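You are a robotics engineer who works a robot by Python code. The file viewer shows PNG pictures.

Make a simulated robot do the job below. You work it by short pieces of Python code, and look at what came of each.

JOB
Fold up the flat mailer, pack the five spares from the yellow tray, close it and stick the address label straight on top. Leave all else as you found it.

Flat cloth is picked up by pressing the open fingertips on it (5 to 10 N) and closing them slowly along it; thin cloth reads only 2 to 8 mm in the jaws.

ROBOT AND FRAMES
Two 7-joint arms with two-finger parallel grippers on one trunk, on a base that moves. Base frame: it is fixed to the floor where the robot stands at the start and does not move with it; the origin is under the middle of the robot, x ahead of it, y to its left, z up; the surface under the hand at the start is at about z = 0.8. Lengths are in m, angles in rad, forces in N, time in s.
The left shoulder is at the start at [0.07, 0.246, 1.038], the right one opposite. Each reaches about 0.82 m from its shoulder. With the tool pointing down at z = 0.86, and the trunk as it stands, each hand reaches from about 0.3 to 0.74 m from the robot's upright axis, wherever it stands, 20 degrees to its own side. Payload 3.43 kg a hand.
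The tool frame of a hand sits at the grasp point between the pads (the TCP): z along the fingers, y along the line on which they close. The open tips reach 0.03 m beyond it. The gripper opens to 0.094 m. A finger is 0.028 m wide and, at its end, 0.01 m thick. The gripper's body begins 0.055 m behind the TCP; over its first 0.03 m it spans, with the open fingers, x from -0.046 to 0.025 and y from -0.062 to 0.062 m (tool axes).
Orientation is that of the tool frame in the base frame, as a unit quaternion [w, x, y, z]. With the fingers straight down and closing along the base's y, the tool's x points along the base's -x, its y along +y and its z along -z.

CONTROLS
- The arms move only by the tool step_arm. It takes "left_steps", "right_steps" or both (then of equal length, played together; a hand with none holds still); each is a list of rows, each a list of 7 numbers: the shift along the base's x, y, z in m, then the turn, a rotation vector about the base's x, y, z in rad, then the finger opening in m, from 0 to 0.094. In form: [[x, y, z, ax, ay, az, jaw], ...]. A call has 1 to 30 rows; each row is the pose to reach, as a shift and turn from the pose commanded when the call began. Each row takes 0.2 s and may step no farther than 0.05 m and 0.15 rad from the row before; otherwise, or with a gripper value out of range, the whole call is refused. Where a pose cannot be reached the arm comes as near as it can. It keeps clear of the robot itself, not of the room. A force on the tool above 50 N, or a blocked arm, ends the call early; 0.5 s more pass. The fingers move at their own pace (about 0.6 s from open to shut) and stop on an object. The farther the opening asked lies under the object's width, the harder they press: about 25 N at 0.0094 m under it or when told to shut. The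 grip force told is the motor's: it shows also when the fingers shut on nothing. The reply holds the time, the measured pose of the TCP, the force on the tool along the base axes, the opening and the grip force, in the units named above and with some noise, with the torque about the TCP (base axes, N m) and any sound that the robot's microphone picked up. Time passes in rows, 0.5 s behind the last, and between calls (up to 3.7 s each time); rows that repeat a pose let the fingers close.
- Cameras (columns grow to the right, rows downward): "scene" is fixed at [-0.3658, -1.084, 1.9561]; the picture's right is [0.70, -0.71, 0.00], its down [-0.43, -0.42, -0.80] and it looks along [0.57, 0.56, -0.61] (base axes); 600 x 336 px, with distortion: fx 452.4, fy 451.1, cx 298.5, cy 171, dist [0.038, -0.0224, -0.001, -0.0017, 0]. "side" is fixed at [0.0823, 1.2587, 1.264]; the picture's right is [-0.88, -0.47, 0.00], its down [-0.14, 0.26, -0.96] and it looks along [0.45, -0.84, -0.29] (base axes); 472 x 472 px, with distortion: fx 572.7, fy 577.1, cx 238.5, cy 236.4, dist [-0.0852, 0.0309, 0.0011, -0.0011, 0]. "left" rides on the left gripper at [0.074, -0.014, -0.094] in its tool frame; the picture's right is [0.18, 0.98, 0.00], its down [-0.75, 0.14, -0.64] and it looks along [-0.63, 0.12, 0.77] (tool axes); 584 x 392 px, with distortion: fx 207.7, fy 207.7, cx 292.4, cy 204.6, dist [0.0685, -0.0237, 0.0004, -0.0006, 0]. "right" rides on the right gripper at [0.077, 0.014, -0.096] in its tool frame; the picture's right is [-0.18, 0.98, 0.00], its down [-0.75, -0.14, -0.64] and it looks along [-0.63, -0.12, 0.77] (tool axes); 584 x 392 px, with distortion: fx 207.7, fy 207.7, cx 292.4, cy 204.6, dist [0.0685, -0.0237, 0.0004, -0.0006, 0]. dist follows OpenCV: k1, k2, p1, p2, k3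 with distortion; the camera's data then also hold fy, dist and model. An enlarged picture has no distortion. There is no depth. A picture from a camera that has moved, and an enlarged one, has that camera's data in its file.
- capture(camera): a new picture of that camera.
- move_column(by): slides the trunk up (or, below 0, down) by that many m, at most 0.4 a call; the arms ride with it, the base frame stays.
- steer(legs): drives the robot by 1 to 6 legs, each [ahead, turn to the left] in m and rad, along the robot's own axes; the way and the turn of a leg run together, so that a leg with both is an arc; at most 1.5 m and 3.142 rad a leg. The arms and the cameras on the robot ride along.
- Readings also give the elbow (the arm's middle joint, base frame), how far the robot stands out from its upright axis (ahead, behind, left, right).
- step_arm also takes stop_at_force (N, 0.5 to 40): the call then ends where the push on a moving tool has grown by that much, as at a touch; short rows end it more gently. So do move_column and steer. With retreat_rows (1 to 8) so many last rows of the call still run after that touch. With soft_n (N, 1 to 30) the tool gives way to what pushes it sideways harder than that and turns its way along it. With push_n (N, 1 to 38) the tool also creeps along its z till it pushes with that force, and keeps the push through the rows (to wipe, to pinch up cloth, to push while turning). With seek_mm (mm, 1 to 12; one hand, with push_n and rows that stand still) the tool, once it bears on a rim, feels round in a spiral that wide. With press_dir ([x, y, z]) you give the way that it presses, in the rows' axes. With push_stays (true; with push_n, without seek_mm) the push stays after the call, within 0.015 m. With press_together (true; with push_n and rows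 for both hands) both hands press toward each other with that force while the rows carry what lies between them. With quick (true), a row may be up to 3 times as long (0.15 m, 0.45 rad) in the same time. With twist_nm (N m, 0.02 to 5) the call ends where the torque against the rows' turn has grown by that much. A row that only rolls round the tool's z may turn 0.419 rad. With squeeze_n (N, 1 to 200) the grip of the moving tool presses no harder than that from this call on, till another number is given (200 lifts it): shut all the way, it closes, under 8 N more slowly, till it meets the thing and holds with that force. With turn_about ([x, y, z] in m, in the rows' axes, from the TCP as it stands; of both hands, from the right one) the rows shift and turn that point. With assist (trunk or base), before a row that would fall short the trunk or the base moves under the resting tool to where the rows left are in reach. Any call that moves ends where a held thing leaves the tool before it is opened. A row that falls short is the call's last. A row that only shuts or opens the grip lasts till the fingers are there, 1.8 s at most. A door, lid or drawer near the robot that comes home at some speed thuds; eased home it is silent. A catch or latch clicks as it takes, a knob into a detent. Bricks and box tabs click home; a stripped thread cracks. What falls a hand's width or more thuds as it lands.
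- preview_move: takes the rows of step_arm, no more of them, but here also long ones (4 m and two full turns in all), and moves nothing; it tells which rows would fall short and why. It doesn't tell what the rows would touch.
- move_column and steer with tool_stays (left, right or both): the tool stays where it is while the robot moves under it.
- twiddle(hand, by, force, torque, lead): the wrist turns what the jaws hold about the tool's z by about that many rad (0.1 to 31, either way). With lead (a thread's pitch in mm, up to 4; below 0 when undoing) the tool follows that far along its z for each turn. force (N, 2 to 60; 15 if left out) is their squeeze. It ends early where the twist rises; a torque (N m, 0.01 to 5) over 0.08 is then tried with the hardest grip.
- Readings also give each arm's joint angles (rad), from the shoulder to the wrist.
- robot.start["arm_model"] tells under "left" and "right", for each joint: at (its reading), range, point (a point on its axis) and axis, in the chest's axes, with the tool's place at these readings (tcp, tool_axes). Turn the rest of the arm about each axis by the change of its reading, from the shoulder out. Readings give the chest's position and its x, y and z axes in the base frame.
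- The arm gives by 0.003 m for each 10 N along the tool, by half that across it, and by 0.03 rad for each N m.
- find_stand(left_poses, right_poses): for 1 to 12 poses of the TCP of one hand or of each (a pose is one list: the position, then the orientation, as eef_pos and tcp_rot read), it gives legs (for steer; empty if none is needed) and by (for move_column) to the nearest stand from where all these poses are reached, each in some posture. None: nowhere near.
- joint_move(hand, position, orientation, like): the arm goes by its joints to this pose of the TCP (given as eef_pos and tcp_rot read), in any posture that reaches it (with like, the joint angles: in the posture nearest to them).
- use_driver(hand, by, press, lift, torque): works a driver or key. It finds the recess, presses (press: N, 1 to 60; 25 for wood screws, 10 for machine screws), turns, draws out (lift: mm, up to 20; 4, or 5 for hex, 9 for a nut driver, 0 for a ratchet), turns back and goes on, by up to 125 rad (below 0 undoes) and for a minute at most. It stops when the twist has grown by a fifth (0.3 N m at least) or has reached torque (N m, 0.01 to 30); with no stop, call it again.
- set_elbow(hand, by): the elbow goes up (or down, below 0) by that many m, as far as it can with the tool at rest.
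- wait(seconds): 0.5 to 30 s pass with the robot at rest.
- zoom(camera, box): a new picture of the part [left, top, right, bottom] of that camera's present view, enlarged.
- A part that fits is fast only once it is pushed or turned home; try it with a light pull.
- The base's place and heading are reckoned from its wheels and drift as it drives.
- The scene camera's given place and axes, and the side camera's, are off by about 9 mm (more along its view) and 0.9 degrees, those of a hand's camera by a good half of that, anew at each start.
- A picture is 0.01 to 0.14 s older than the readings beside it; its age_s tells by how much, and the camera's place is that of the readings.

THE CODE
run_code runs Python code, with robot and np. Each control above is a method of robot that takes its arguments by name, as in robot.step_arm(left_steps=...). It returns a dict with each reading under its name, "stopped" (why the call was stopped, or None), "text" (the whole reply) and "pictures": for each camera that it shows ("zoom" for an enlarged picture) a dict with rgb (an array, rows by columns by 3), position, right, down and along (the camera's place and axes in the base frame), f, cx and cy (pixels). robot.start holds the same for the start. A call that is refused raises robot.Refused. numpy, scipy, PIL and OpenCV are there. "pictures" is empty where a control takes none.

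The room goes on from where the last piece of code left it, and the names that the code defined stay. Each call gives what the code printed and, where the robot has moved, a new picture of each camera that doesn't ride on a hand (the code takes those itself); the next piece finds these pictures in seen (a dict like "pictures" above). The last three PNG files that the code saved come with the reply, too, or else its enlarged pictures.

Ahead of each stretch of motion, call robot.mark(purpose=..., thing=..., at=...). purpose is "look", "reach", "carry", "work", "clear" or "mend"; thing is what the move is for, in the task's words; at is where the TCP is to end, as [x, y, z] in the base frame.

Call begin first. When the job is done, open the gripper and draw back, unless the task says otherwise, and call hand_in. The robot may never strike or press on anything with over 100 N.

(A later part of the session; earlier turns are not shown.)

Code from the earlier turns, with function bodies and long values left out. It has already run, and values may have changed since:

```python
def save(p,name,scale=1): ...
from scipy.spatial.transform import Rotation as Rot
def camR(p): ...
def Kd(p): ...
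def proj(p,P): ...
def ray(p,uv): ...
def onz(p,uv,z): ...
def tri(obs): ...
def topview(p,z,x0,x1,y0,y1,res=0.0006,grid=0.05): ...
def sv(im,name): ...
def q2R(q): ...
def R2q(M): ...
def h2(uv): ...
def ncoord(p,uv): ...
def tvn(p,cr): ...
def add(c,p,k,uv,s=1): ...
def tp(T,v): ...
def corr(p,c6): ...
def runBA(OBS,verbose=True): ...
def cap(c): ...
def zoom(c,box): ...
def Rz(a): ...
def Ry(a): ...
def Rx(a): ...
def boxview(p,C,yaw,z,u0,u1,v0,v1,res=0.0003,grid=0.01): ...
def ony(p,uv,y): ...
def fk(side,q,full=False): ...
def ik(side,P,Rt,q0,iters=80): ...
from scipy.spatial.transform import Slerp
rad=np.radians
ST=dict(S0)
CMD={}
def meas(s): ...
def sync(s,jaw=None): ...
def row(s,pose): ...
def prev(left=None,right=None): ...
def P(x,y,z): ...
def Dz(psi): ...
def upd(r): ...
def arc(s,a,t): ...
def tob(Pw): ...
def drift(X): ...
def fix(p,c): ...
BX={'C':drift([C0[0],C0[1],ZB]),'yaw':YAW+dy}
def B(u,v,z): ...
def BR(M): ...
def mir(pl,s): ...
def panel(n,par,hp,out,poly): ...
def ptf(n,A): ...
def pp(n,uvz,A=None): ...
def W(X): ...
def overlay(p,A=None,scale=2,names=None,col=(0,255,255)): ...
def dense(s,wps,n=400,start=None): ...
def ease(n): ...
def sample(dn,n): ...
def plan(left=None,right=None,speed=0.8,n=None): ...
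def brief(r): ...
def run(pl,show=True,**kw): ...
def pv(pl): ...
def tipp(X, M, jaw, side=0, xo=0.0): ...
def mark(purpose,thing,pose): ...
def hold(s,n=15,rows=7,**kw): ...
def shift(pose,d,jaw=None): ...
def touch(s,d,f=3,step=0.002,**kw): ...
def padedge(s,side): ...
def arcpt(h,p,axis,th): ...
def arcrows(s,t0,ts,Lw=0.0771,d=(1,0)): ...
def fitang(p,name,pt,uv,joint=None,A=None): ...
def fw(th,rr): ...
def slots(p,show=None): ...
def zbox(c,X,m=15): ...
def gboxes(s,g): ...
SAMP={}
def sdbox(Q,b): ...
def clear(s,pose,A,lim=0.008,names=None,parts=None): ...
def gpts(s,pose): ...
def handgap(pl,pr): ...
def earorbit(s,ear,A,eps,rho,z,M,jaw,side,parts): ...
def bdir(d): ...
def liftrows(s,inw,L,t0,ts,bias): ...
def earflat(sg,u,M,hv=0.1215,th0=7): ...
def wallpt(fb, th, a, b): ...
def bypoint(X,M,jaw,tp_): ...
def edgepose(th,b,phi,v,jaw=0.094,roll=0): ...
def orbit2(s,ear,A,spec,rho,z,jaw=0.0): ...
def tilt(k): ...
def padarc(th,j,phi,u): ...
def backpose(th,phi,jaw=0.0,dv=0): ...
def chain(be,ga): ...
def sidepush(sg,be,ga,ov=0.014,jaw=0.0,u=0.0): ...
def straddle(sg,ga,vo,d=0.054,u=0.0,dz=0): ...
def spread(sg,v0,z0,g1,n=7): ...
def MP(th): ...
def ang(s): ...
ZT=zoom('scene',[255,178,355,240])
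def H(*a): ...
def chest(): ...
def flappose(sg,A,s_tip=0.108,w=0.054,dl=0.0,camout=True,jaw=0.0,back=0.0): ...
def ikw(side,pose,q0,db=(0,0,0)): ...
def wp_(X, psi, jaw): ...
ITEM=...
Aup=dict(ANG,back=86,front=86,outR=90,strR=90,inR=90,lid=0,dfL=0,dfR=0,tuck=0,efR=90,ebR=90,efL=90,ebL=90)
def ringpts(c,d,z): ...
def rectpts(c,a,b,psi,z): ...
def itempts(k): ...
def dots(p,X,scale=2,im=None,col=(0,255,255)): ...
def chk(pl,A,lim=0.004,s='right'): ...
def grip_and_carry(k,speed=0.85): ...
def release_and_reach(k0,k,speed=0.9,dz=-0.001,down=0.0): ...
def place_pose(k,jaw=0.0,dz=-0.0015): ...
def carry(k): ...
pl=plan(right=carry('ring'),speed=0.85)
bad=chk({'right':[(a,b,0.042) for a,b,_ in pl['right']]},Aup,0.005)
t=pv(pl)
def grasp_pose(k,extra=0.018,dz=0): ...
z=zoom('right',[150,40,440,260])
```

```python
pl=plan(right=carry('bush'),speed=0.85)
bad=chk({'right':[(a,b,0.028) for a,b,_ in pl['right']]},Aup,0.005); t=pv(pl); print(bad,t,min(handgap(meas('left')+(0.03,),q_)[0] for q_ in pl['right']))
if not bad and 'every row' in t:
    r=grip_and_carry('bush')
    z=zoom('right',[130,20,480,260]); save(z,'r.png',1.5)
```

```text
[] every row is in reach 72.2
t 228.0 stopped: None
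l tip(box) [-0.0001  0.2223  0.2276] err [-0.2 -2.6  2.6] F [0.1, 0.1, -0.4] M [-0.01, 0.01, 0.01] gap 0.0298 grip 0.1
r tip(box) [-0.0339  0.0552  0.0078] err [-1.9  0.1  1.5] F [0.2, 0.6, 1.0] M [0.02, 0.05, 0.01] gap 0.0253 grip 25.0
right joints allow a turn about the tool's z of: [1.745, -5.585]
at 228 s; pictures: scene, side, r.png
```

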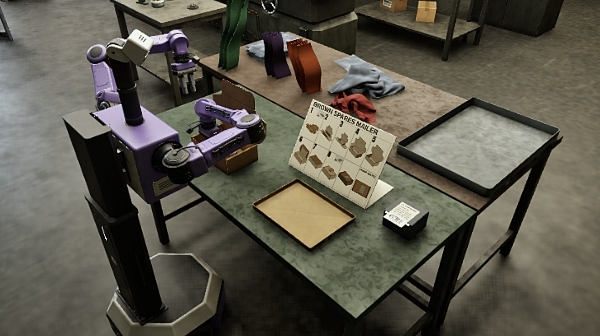

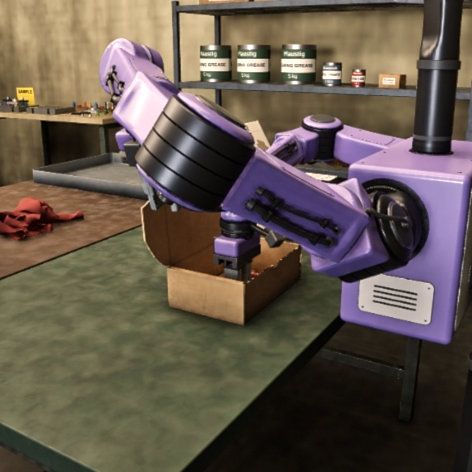

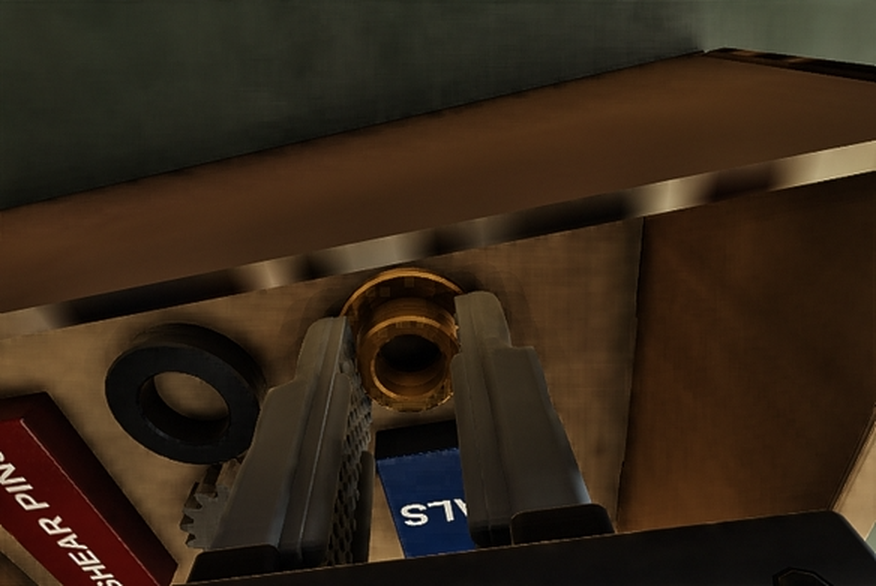

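```python
Aup=dict(Aup,back=87,front=87)
def fpL(A,**k): return flappose(1,A,dl=15,camout=False,s_tip=0.106,w=0.052,**k)
def fpR(A,**k): return flappose(-1,A,dl=10,camout=True,s_tip=0.106,w=0.052,**k)
preL=fpL(Aup,jaw=0.036,back=0.048); preR=fpR(Aup,jaw=0.036,back=0.048)
MR0=Rz(-BX['yaw'])@preR[1]
c0=CMD['right']; j0=0.036
rw=[tipp((-0.032,0.055,0.05),Dz(0),j0),tipp((-0.032,0.03,0.105),Dz(4),j0),tipp((-0.02,-0.10,0.18),Rx(rad(4))@Dz(40),j0),tipp((0.025,-0.185,0.228),Rx(rad(8))@Dz(72),j0),preR]
lw=[preL]
CMD['right']=(c0[0],c0[1],j0)
plR=plan(right=rw,speed=0.8)['right']; CMD['right']=c0
nL=8; plL=plan(left=lw,n=nL)['left']
rowsR=[(c0[0],c0[1],j0)]+plR; rowsL=[CMD['left']]*(len(rowsR)-nL)+plL
pl={'left':rowsL,'right':rowsR}
print(len(rowsR),chk(pl,Aup,0.012),chk(pl,Aup,0.012,'left'),pv(pl))
FA=[dict(Aup,dfL=f,dfR=f) for f in(0,12,25,38,50,63,76,90,103)]+[dict(Aup,back=87+3*min(1,l/18),lid=l,dfL=103,dfR=103) for l in(6,12,20,28,36,45)]
oth=[n for n in SAMP if n not in('dfL','dfR')]
for A_ in FA:
    a,b=fpL(A_,jaw=0.007),fpR(A_,jaw=0.007)
    print(A_['dfL'],A_['lid'],clear('left',a,A_,0.014,names=oth),clear('right',b,A_,0.014,names=oth),handgap(a,b)[0])
hd=np.array([np.cos(-0.045),np.sin(-0.045),0])
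for db in(0.10,0.13):
    fw_=lambda q_:(q_[0]+db*hd,q_[1],q_[2])
    print(db,prev(left=[preL,fw_(preL)]+[fw_(fpL(A_)) for A_ in FA],right=[plR[len(plR)//2],fw_(preR)]+[fw_(fpR(A_)) for A_ in FA]))
```

```text
18 [] [] every row is in reach
0 0 [('tuck', 'cam', 10.2)] [] 239.1
12 0 [('tuck', 'cam', 10.0)] [] 233.8
25 0 [('tuck', 'cam', 10.1)] [] 227.0
38 0 [('tuck', 'cam', 10.6)] [] 220.6
50 0 [('tuck', 'cam', 10.6)] [] 208.5
63 0 [('tuck', 'cam', 10.5)] [] 177.7
76 0 [('tuck', 'cam', 10.2)] [] 149.7
90 0 [('tuck', 'cam', 9.7)] [] 124.0
103 0 [('tuck', 'cam', 9.0)] [] 80.0
103 6 [('tuck', 'cam', 9.0)] [] 80.0
103 12 [('tuck', 'cam', 9.0)] [] 80.0
103 20 [('tuck', 'cam', 9.0)] [] 80.0
103 28 [('tuck', 'cam', 9.0)] [] 80.0
103 36 [('tuck', 'cam', 9.0)] [] 80.0
103 45 [('tuck', 'cam', 9.0)] [] 80.0
0.1 every row is in reach
0.13 every row is in reach
at 228 s; pictures: scene, side
```

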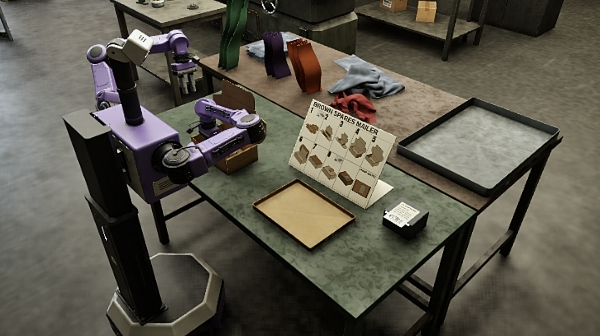

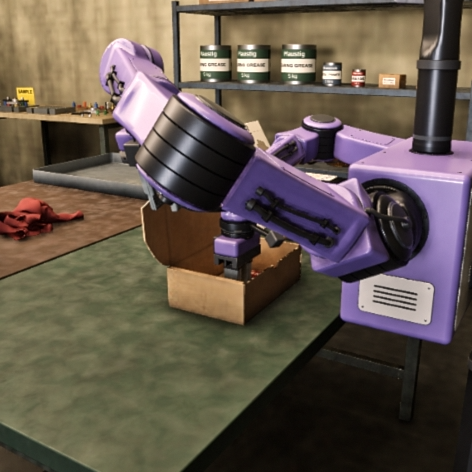

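```python
print(Rot.from_matrix(meas('left')[1]@CMD['left'][1].T).as_rotvec().round(4),Rot.from_matrix(meas('right')[1]@CMD['right'][1].T).as_rotvec().round(4))
CMD['left']=(CMD['left'][0]+np.array([0,-0.002,0.002]),CMD['left'][1],CMD['left'][2])
plL=plan(left=[preL],n=nL)['left']; pl={'left':[CMD['left']]*(len(rowsR)-nL)+plL,'right':rowsR}
mark('reach','dust flaps of the mailer',preR)
r=run(pl)
for s in('left','right'): print(s,Rot.from_matrix(meas(s)[1]@CMD[s][1].T).as_rotvec().round(4))
PL0=cap('left'); PR0=cap('right')
nm=['front','back','outL','outR','lid','tuck','dfL','dfR']
sv(overlay(PL0,Aup,2,names=nm),'l.png'); sv(overlay(PR0,Aup,2,names=nm),'r.png')
PC2=zbox('scene',[(-0.09,0.19,0),(0.12,0.19,0.33),(-0.09,-0.19,0.0),(0.12,-0.19,0.33)],4); sv(overlay(PC2,Aup,2,names=nm),'c.png')
PS2=zbox('side',[(-0.09,0.19,0),(0.12,0.19,0.33),(-0.09,-0.19,0.0),(0.12,-0.19,0.33)],4)
```

```text
[-0.003   0.0011 -0.0005] [ 0.002  -0.     -0.0036]
t 232.4 stopped: None
l tip(box) [0.0931 0.1803 0.2291] err [0.1 0.1 1.5] F [-0.1, 0.6, 0.1] M [0.03, -0.03, -0.02] gap 0.0352 grip 0.1
r tip(box) [ 0.0915 -0.1755  0.2294] err [-1.5  0.9  0.9] F [0.0, -0.7, -0.2] M [-0.02, -0.02, 0.0] gap 0.0363 grip 0.0
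left joints allow a turn about the tool's z of: [1.571, -4.887]
right joints allow a turn about the tool's z of: [4.189, -3.665]
left [-0.007   0.0028 -0.0012]
right [-0.0008  0.0023  0.0008]
at 232 s; pictures: scene, side, l.png, r.png, c.png
```

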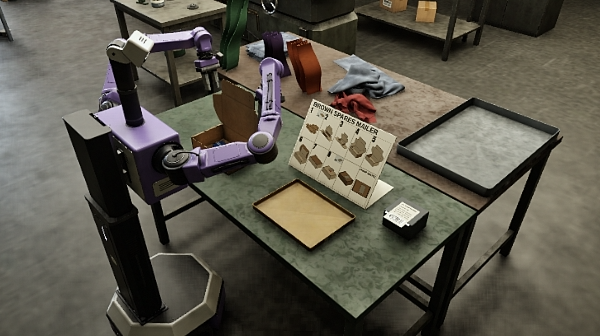

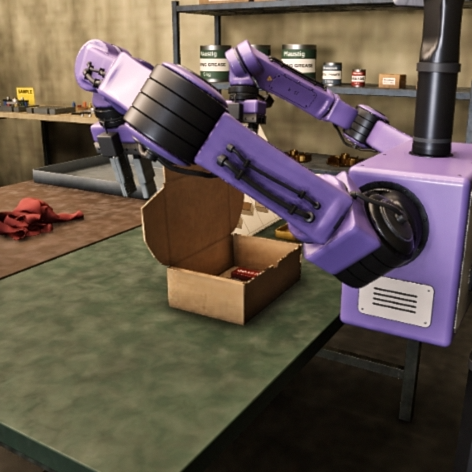

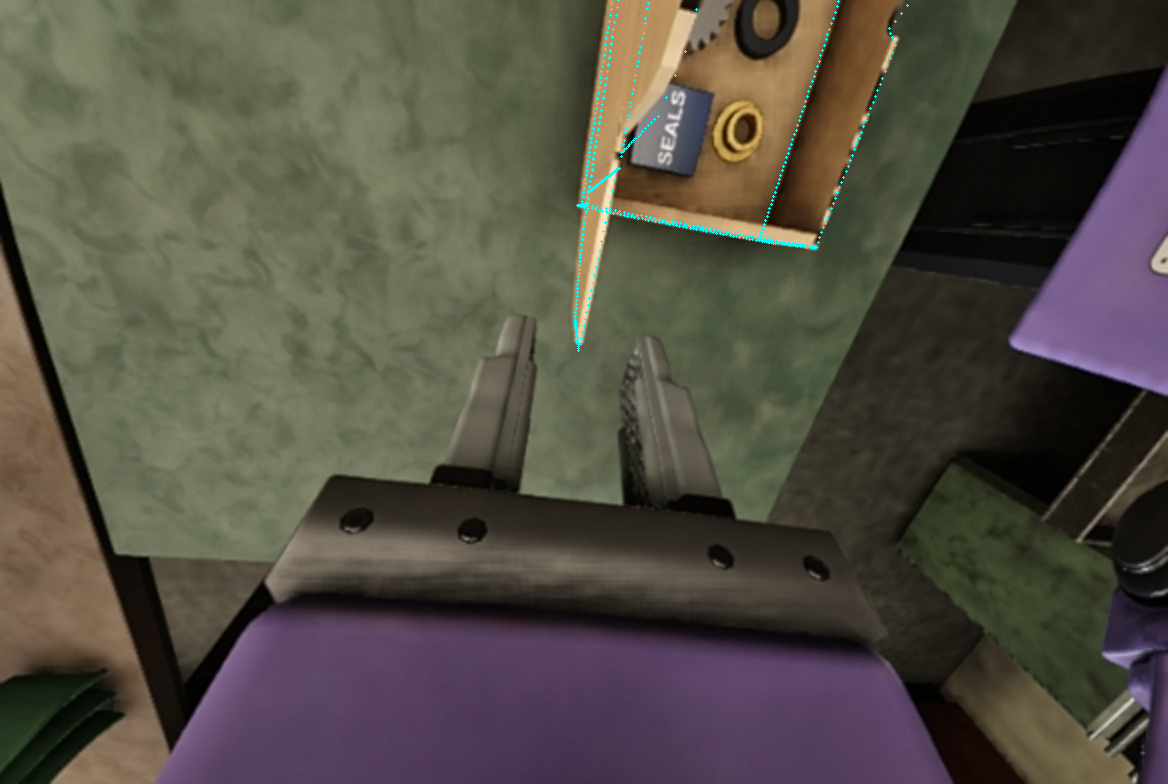

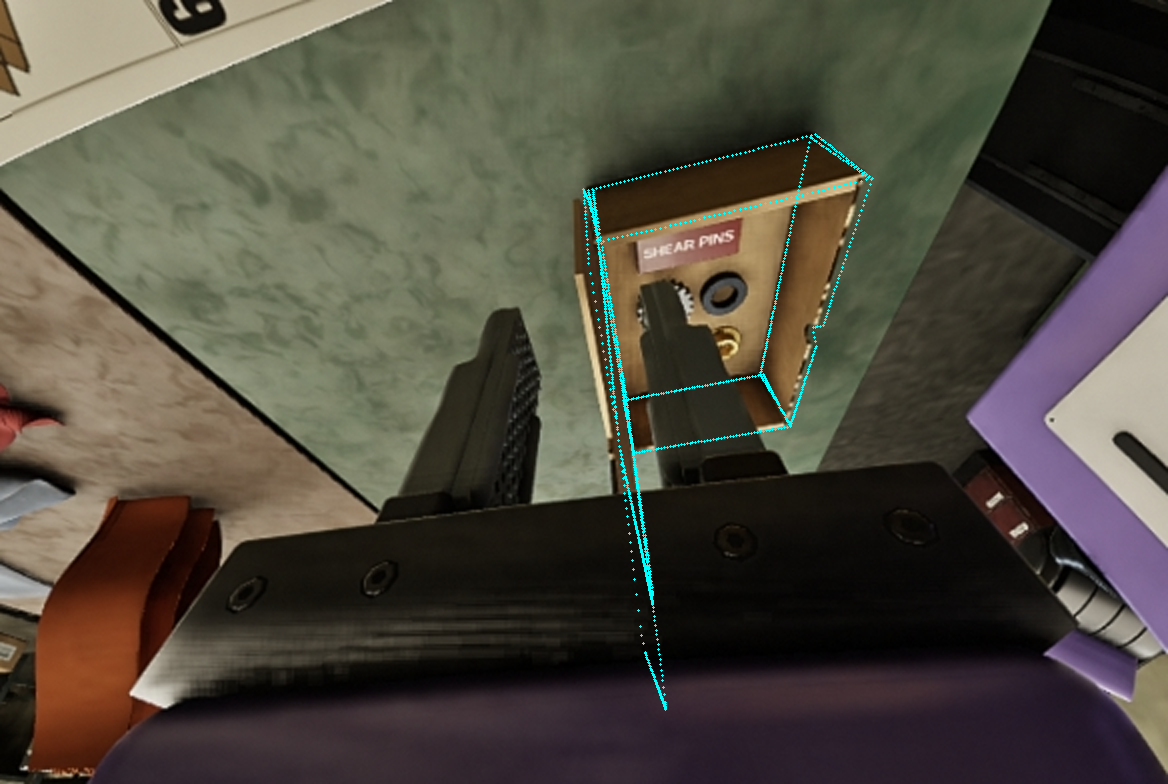

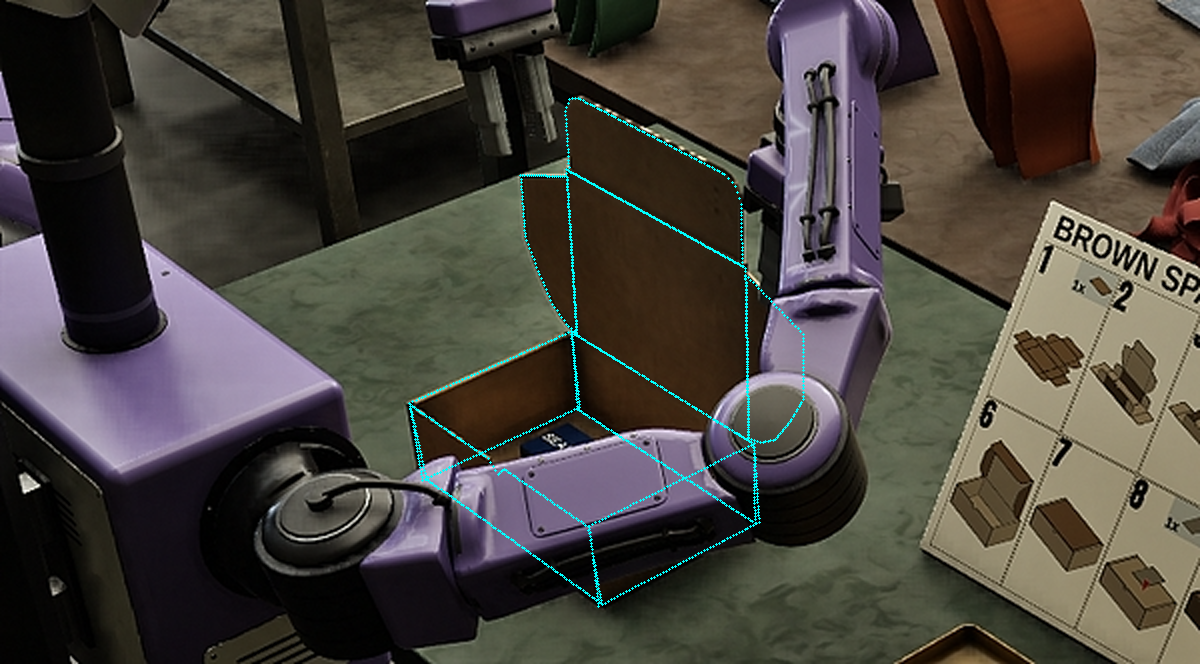

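```python
m0={s:meas(s) for s in('left','right')}; ch0=ST['robot x, y, heading']
mark('reach','dust flaps of the mailer',preR)
r=upd(robot.steer(legs=[[-0.12,0.0]],tool_stays='both')); print(brief(r)); print(ST['robot x, y, heading'],ST['left_joint angles'],ST['right_joint angles'])
for s in('left','right'): print(s,Rot.from_matrix(meas(s)[1]@CMD[s][1].T).as_rotvec().round(4))
PL1=cap('left'); PR1b=cap('right')
sv(overlay(PL1,Aup,2,names=nm),'l.png'); sv(overlay(PR1b,Aup,2,names=nm),'r.png')
```

```text
t 235.4 stopped: None
l tip(box) [0.0917 0.1803 0.2294] err [-1.3  0.1  1.8] F [0.9, -0.6, 0.1] M [0.03, 0.03, -0.01] gap 0.0352 grip 0.1
r tip(box) [ 0.0902 -0.1753  0.2292] err [-2.8  1.1  0.7] F [0.2, -0.7, 0.3] M [0.03, -0.01, -0.03] gap 0.0363 grip 0.1
[0.0661, 0.3314, -0.044] [2.173, 0.358, 0.953, 0.824, 1.817, 2.033, -1.866] [1.801, 0.3, 1.913, 0.703, -0.471, -2.615, -0.028]
left [-0.007   0.0028 -0.0012]
right [-0.001  -0.0007  0.002 ]
at 235 s; pictures: scene, side, l.png, r.png
```

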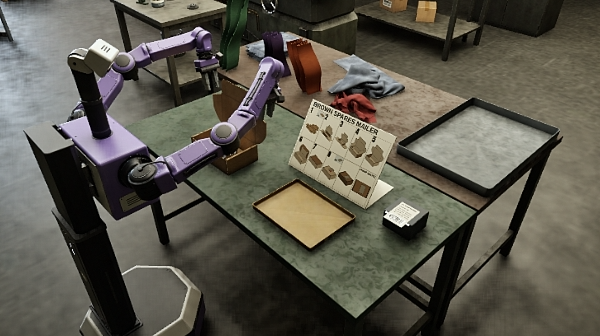

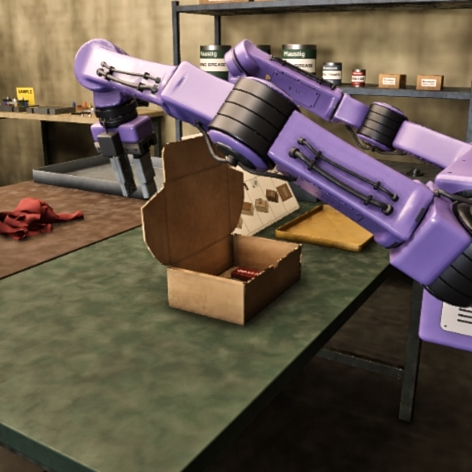

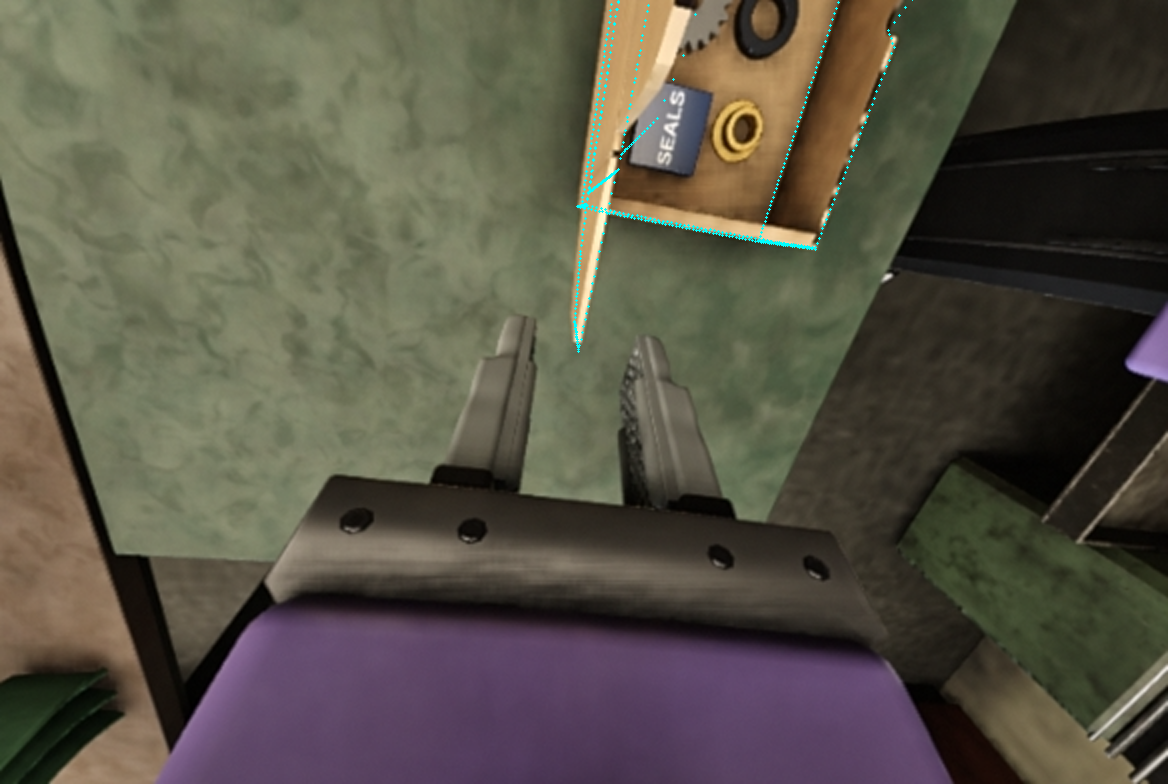

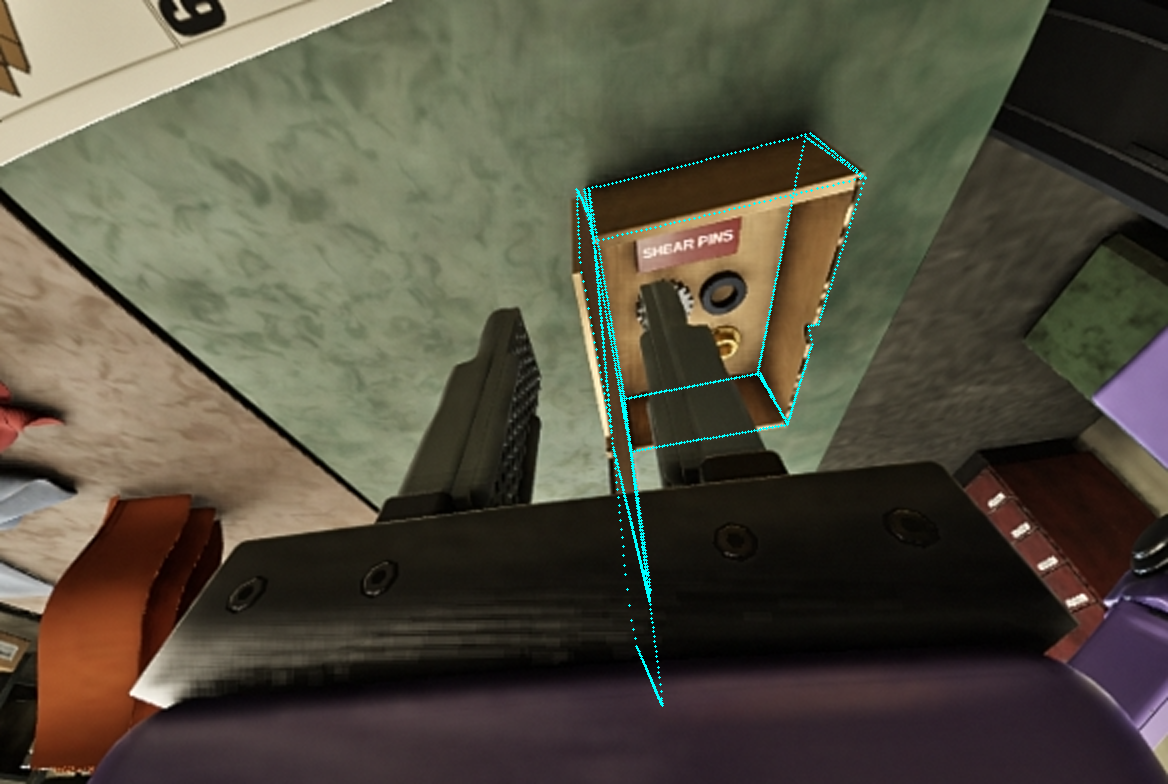

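```python
gL=fpL(Aup,jaw=0.036); gR=fpR(Aup,jaw=0.036)
gR=shift(gR,(0.002,0,0)); gL=shift(gL,(0.0005,0,-0.001))
mark('reach','dust flaps of the mailer',gR)
pl=plan(left=[gL],right=[gR],n=4)
for s in pl: pl[s]=pl[s]+[pl[s][-1]]+[(pl[s][-1][0],pl[s][-1][1],0.0)]
r=run(pl)
p=zbox('side',[(-0.09,0.19,0),(0.12,0.19,0.33),(-0.09,-0.19,0.0),(0.12,-0.19,0.33)],4); sv(overlay(p,Aup,2,names=nm),'s.png')
p=zoom('left',[220,40,400,260]); sv(overlay(p,Aup,1.5,names=nm),'l.png'); p=zoom('right',[200,40,400,260]); sv(overlay(p,Aup,1.5,names=nm),'r.png')
```

```text
t 237.3 stopped: None
l tip(box) [0.0908 0.1683 0.1832] err [-0.2  0.6  2.9] F [0.6, 1.3, 2.5] M [-0.07, -0.05, 0.03] gap 0.0021 grip 24.5
r tip(box) [ 0.091  -0.1682  0.183 ] err [-1.5 -0.1  1.7] F [0.4, -1.1, 0.3] M [0.0, -0.02, 0.01] gap 0.0058 grip 25.3
left_mean force: [0.1, 0.58, 0.67]
right_mean force: [0.22, -0.26, -0.29]
left joints allow a turn about the tool's z of: [1.222, -4.887]
right joints allow a turn about the tool's z of: [3.84, -3.142]
at 237 s; pictures: scene, side, s.png, l.png, r.png
```

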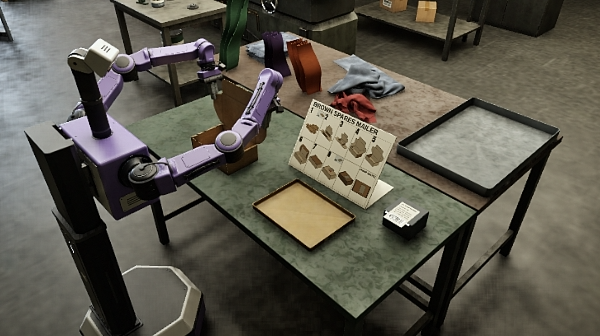

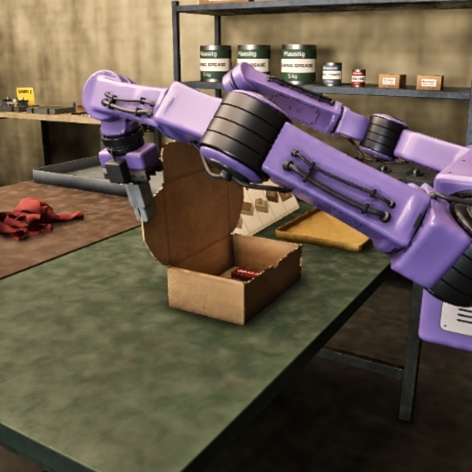

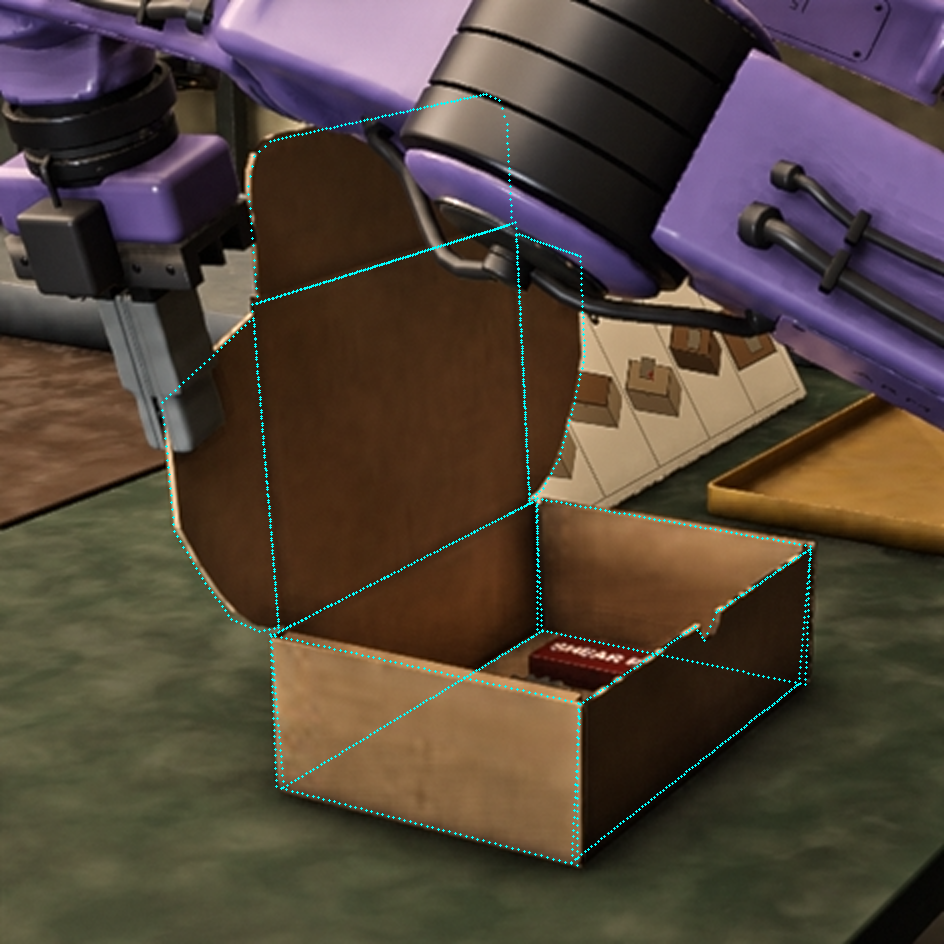

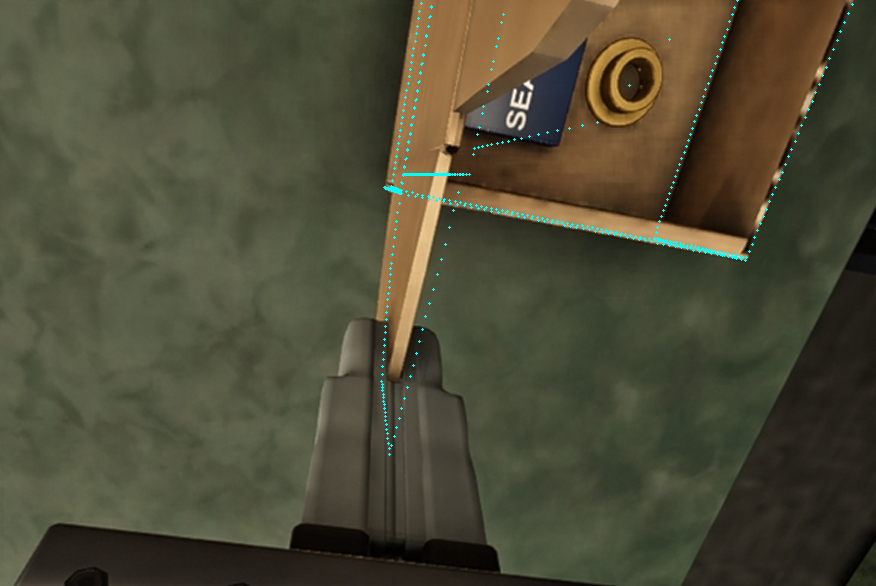

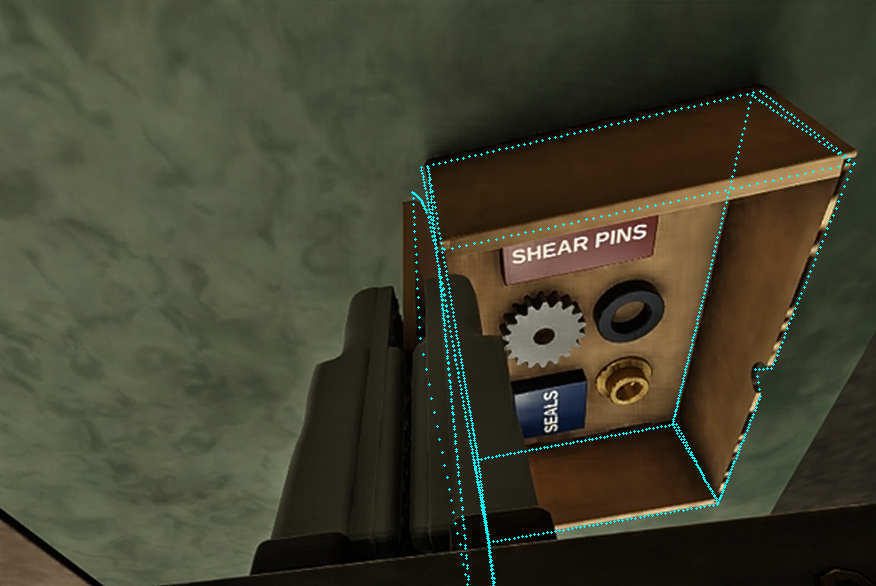

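```python
def fpL(A,**k): return flappose(1,A,dl=15,camout=False,s_tip=0.1065,w=0.052,**k)
def fpR(A,**k): return flappose(-1,A,dl=10,camout=True,s_tip=0.1065,w=0.052,**k)
f,_=ease(17)
As=[dict(Aup,dfL=103*x,dfR=103*x) for x in f]
pl={'left':[fpL(A_) for A_ in As],'right':[fpR(A_) for A_ in As]}
print(pv(pl))
mark('work','dust flaps of the mailer',pl['right'][-1])
r=run(pl); A1=As[-1]
p=zbox('side',[(-0.09,0.19,0),(0.12,0.19,0.33),(-0.09,-0.19,0.0),(0.12,-0.19,0.33)],4); sv(overlay(p,A1,2,names=nm),'s.png')
p=zoom('left',[200,20,420,260]); sv(overlay(p,A1,1.5,names=nm),'l.png'); p=zoom('right',[180,40,420,260]); sv(overlay(p,A1,1.5,names=nm),'r.png')
```

```text
every row is in reach
t 241.5 stopped: None
l tip(box) [0.0381 0.105  0.1857] err [-2.   0.7  1.3] F [1.8, 0.7, 0.9] M [0.12, 0.05, -0.09] gap 0.0021 grip 24.5
r tip(box) [ 0.0375 -0.1031  0.1845] err [-2.4  1.2  0.1] F [-2.4, 0.4, 1.1] M [-0.04, 0.04, 0.08] gap 0.0059 grip 25.4
left joints allow a turn about the tool's z of: [3.491, -2.443]
right joints allow a turn about the tool's z of: [2.094, -5.236]
at 242 s; pictures: scene, side, s.png, l.png, r.png
```

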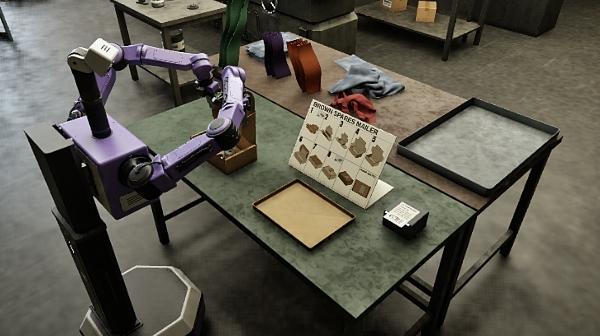

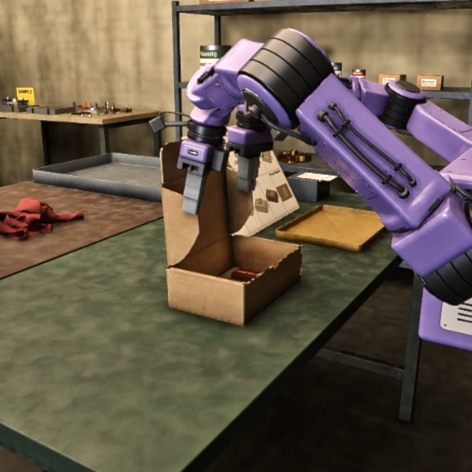

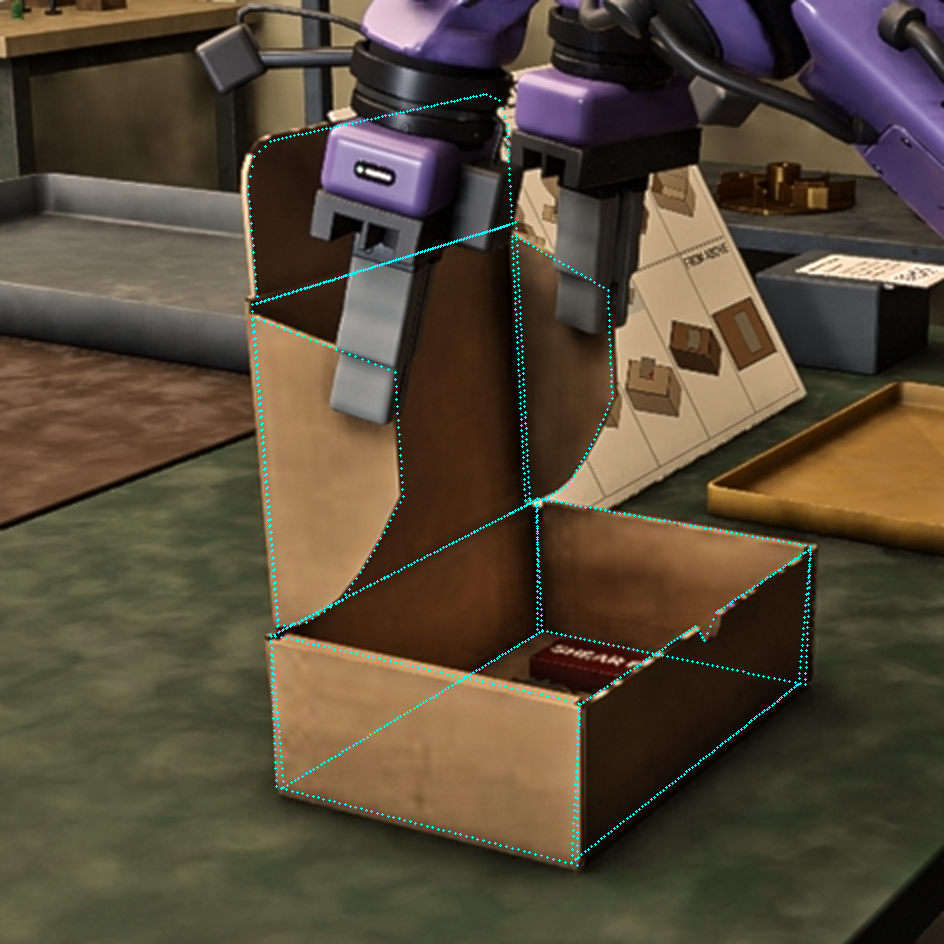

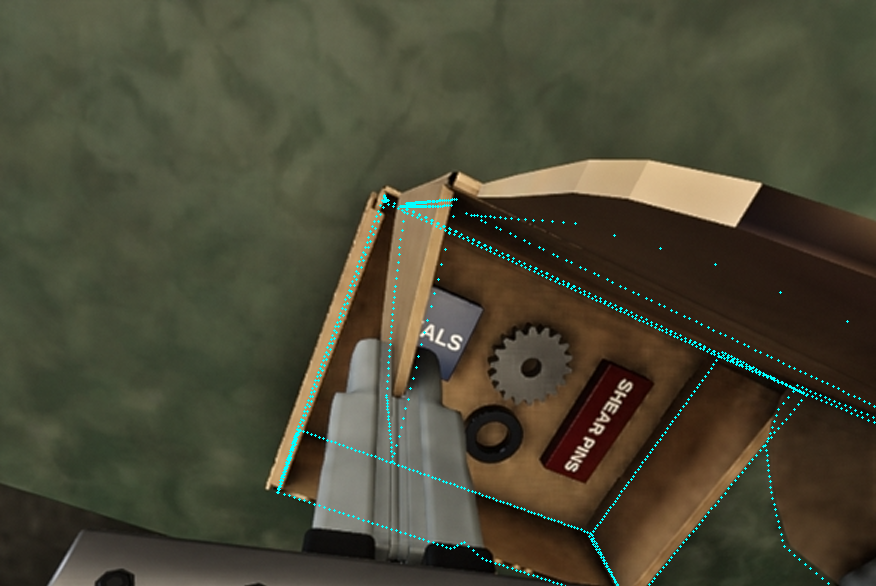

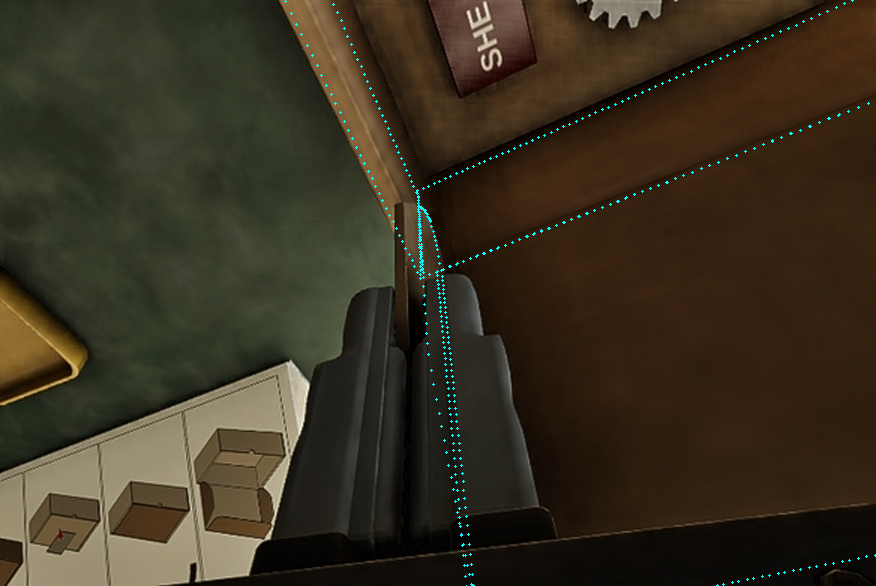

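```python
f,_=ease(13)
As=[dict(A1,back=87+3*min(1,47*x/20),lid=47*x) for x in f]
pl={'left':[fpL(A_) for A_ in As],'right':[fpR(A_) for A_ in As]}
t=pv(pl); print(t)
if 'every row' in t:
    mark('work','lid of the mailer, dust flaps held in',pl['right'][-1])
    r=run(pl); A2=As[-1]
    p=zbox('side',[(-0.12,0.19,0),(0.12,0.19,0.3),(-0.12,-0.19,0.0),(0.12,-0.19,0.3)],4); sv(overlay(p,A2,2,names=nm),'s.png')
    p=zoom('left',[200,20,420,260]); save(p,'l.png',1.5); p=zoom('right',[180,40,420,260]); save(p,'r.png',1.5)
    print(ST['left_joint angles'],ST['right_joint angles'])
```

```text
every row is in reach
t 244.5 stopped: None
l tip(box) [-0.0312  0.1033  0.1139] err [ 0.  -1.   2.4] F [1.8, 0.7, 1.0] M [0.1, -0.37, 0.03] gap 0.0021 grip 25.4
r tip(box) [-0.033  -0.1052  0.1129] err [-1.6 -0.8  1.9] F [2.9, -1.4, 1.7] M [-0.08, -0.11, -0.06] gap 0.0056 grip 25.4
left joints allow a turn about the tool's z of: [5.76, -2.967]
right joints allow a turn about the tool's z of: [0.524, -6.109]
[2.606, 0.232, 0.71, 2.405, 0.503, 1.333, 2.222] [1.995, 0.749, 1.194, 2.393, -1.887, -1.728, 2.538]
at 244 s; pictures: scene, side, s.png, l.png, r.png
```

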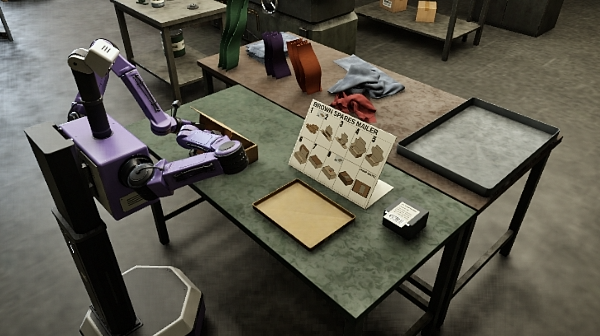

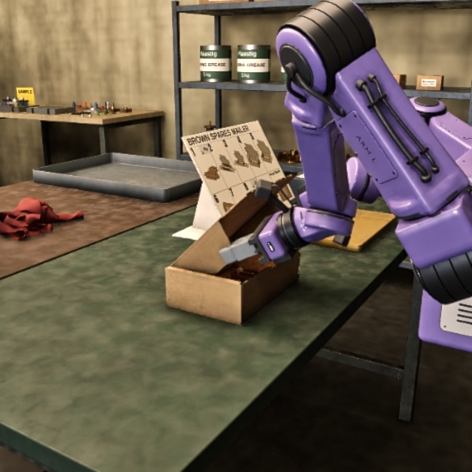

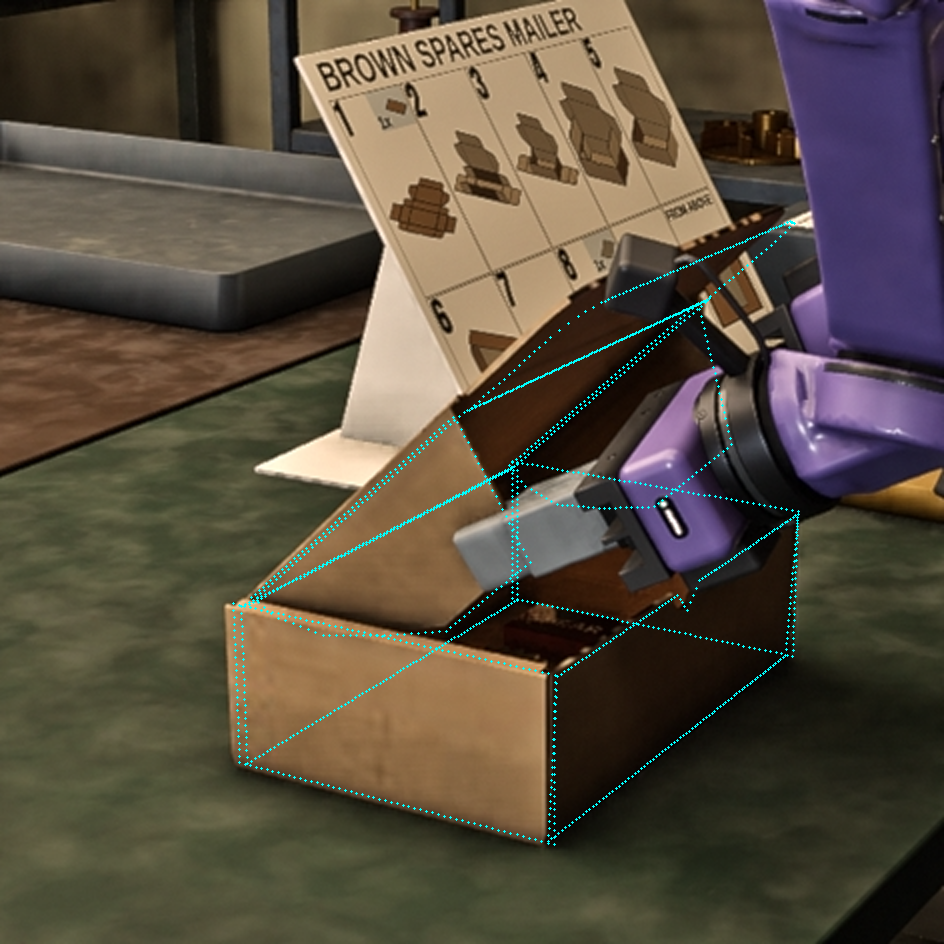

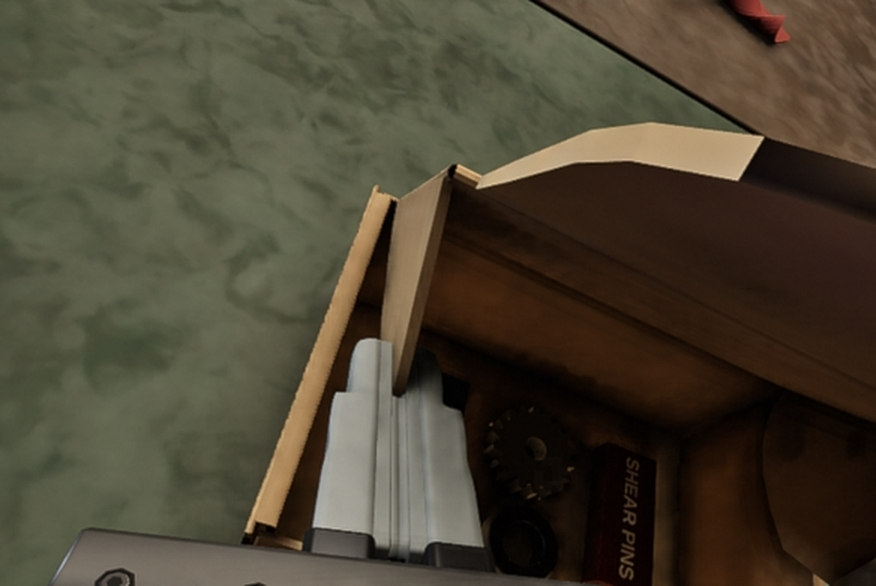

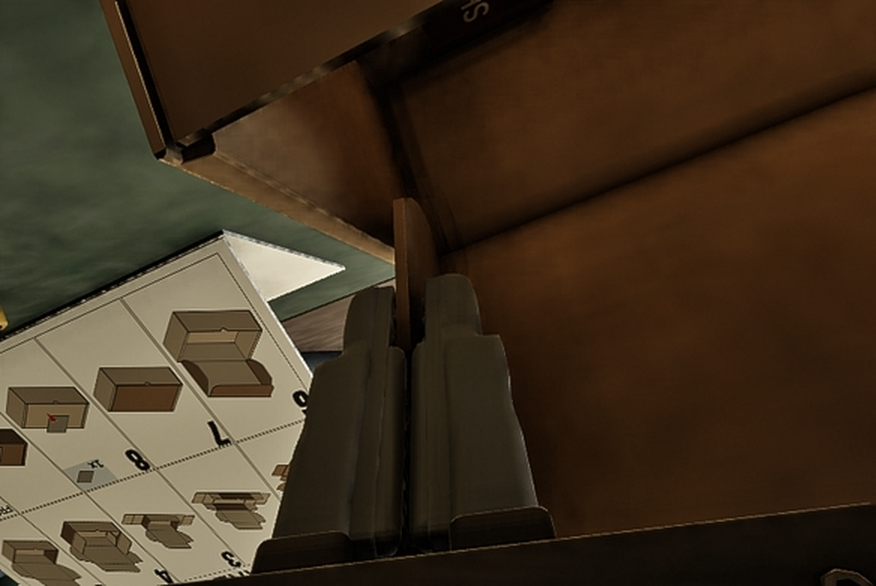

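```python
def slerpM(Ma,Mb,f): return Slerp([0,1],Rot.from_matrix([Ma,Mb]))(f).as_matrix()
def boxM(pose): return Rz(-BX['yaw'])@pose[1]
def tipof(pose): return tob(pose[0]+0.03*pose[1][:,2])[0]
cL,cR=CMD['left'],CMD['right']; MLa,MRa=boxM(cL),boxM(cR); MLb=Dz(180); MRb=MP(17)
tL,tR=tipof(cL),tipof(cR)
lw=[tipp(tL-0.022*MLa[:,2]+(0,0.006,0),slerpM(MLa,MLb,0.07),0.034),tipp(tL-0.046*MLa[:,2]+(0,0.014,0.002),slerpM(MLa,MLb,0.16),0.034),tipp((-0.07,0.172,0.148),slerpM(MLa,MLb,0.33),0.02),
    tipp((-0.03,0.185,0.185),slerpM(MLa,MLb,0.68),0.0),tipp((0.018,0.135,0.198),slerpM(MLa,MLb,0.93),0.0),tipp((0.028,0.062,0.185),MLb,0.0)]
rw=[tipp(tR-0.022*MRa[:,2]+(0,-0.006,0),slerpM(MRa,MRb,0.1),0.034),tipp(tR-0.046*MRa[:,2]+(0,-0.014,0.002),slerpM(MRa,MRb,0.22),0.034),tipp((-0.078,-0.17,0.158),slerpM(MRa,MRb,0.45),0.02),
    tipp((-0.085,-0.175,0.225),slerpM(MRa,MRb,0.8),0.0),tipp((-0.08,-0.125,0.278),MRb,0.0),tipp((-0.076,-0.052,0.276),MRb,0.0)]
CMD['left']=(cL[0],cL[1],0.034); CMD['right']=(cR[0],cR[1],0.034)
pl=plan(left=lw,right=rw,speed=0.65)
pl={'left':[CMD['left']]+pl['left'],'right':[CMD['right']]+pl['right']}
CMD['left'],CMD['right']=cL,cR
print(len(pl['left']),pv(pl))
for l_ in (46,38):
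    A_=dict(A2,lid=l_,dfL=90,dfR=90)
    print(l_,chk(pl,A_,0.006,'left')); print(l_,chk(pl,A_,0.006,'right'))
print([handgap(a,b)[0] for a,b in zip(pl['left'],pl['right'])])
for s in('left','right'):
    q=np.array(ST[s+'_joint angles']); out=[]
    for ps in pl[s]: q,e=ikw(s,ps,q); out.append(round(q[3],2))
    print(s,out,q.round(2))
```

```text
16 every row is in reach
46 [(0, ('dfL', 'tipm', 0.6)), (0, ('dfL', 'finm', 3.0)), (1, ('dfL', 'tipm', 4.3))]
46 [(0, ('dfR', 'tipm', 0.6)), (0, ('dfR', 'finm', 3.5)), (1, ('dfR', 'tipm', 3.9))]
38 [(0, ('dfL', 'tipm', 3.8)), (0, ('dfL', 'finm', 4.9))]
38 [(0, ('dfR', 'tipm', 3.8)), (0, ('dfR', 'finm', 4.9))]
[80.0, 87.4, 102.2, 135.6, 193.2, 229.3, 239.0, 246.2, 251.0, 246.2, 220.3, 183.6, 140.1, 94.3, 70.9, 61.9]
left [np.float64(2.4), np.float64(2.44), np.float64(2.48), np.float64(2.48), np.float64(2.48), np.float64(2.44), np.float64(2.34), np.float64(2.22), np.float64(2.09), np.float64(1.95), np.float64(1.77), np.float64(1.57), np.float64(1.42), np.float64(1.31), np.float64(1.24), np.float64(1.22)] [2.36 0.14 0.83 1.22 1.98 1.72 0.2 ]
right [np.float64(2.4), np.float64(2.42), np.float64(2.46), np.float64(2.47), np.float64(2.47), np.float64(2.44), np.float64(2.37), np.float64(2.28), np.float64(2.19), np.float64(2.08), np.float64(1.98), np.float64(1.88), np.float64(1.83), np.float64(1.79), np.float64(1.76), np.float64(1.74)] [ 2.36  0.5   1.43  1.74 -0.49 -1.94  1.83]
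at 244 s; pictures: scene, side
```

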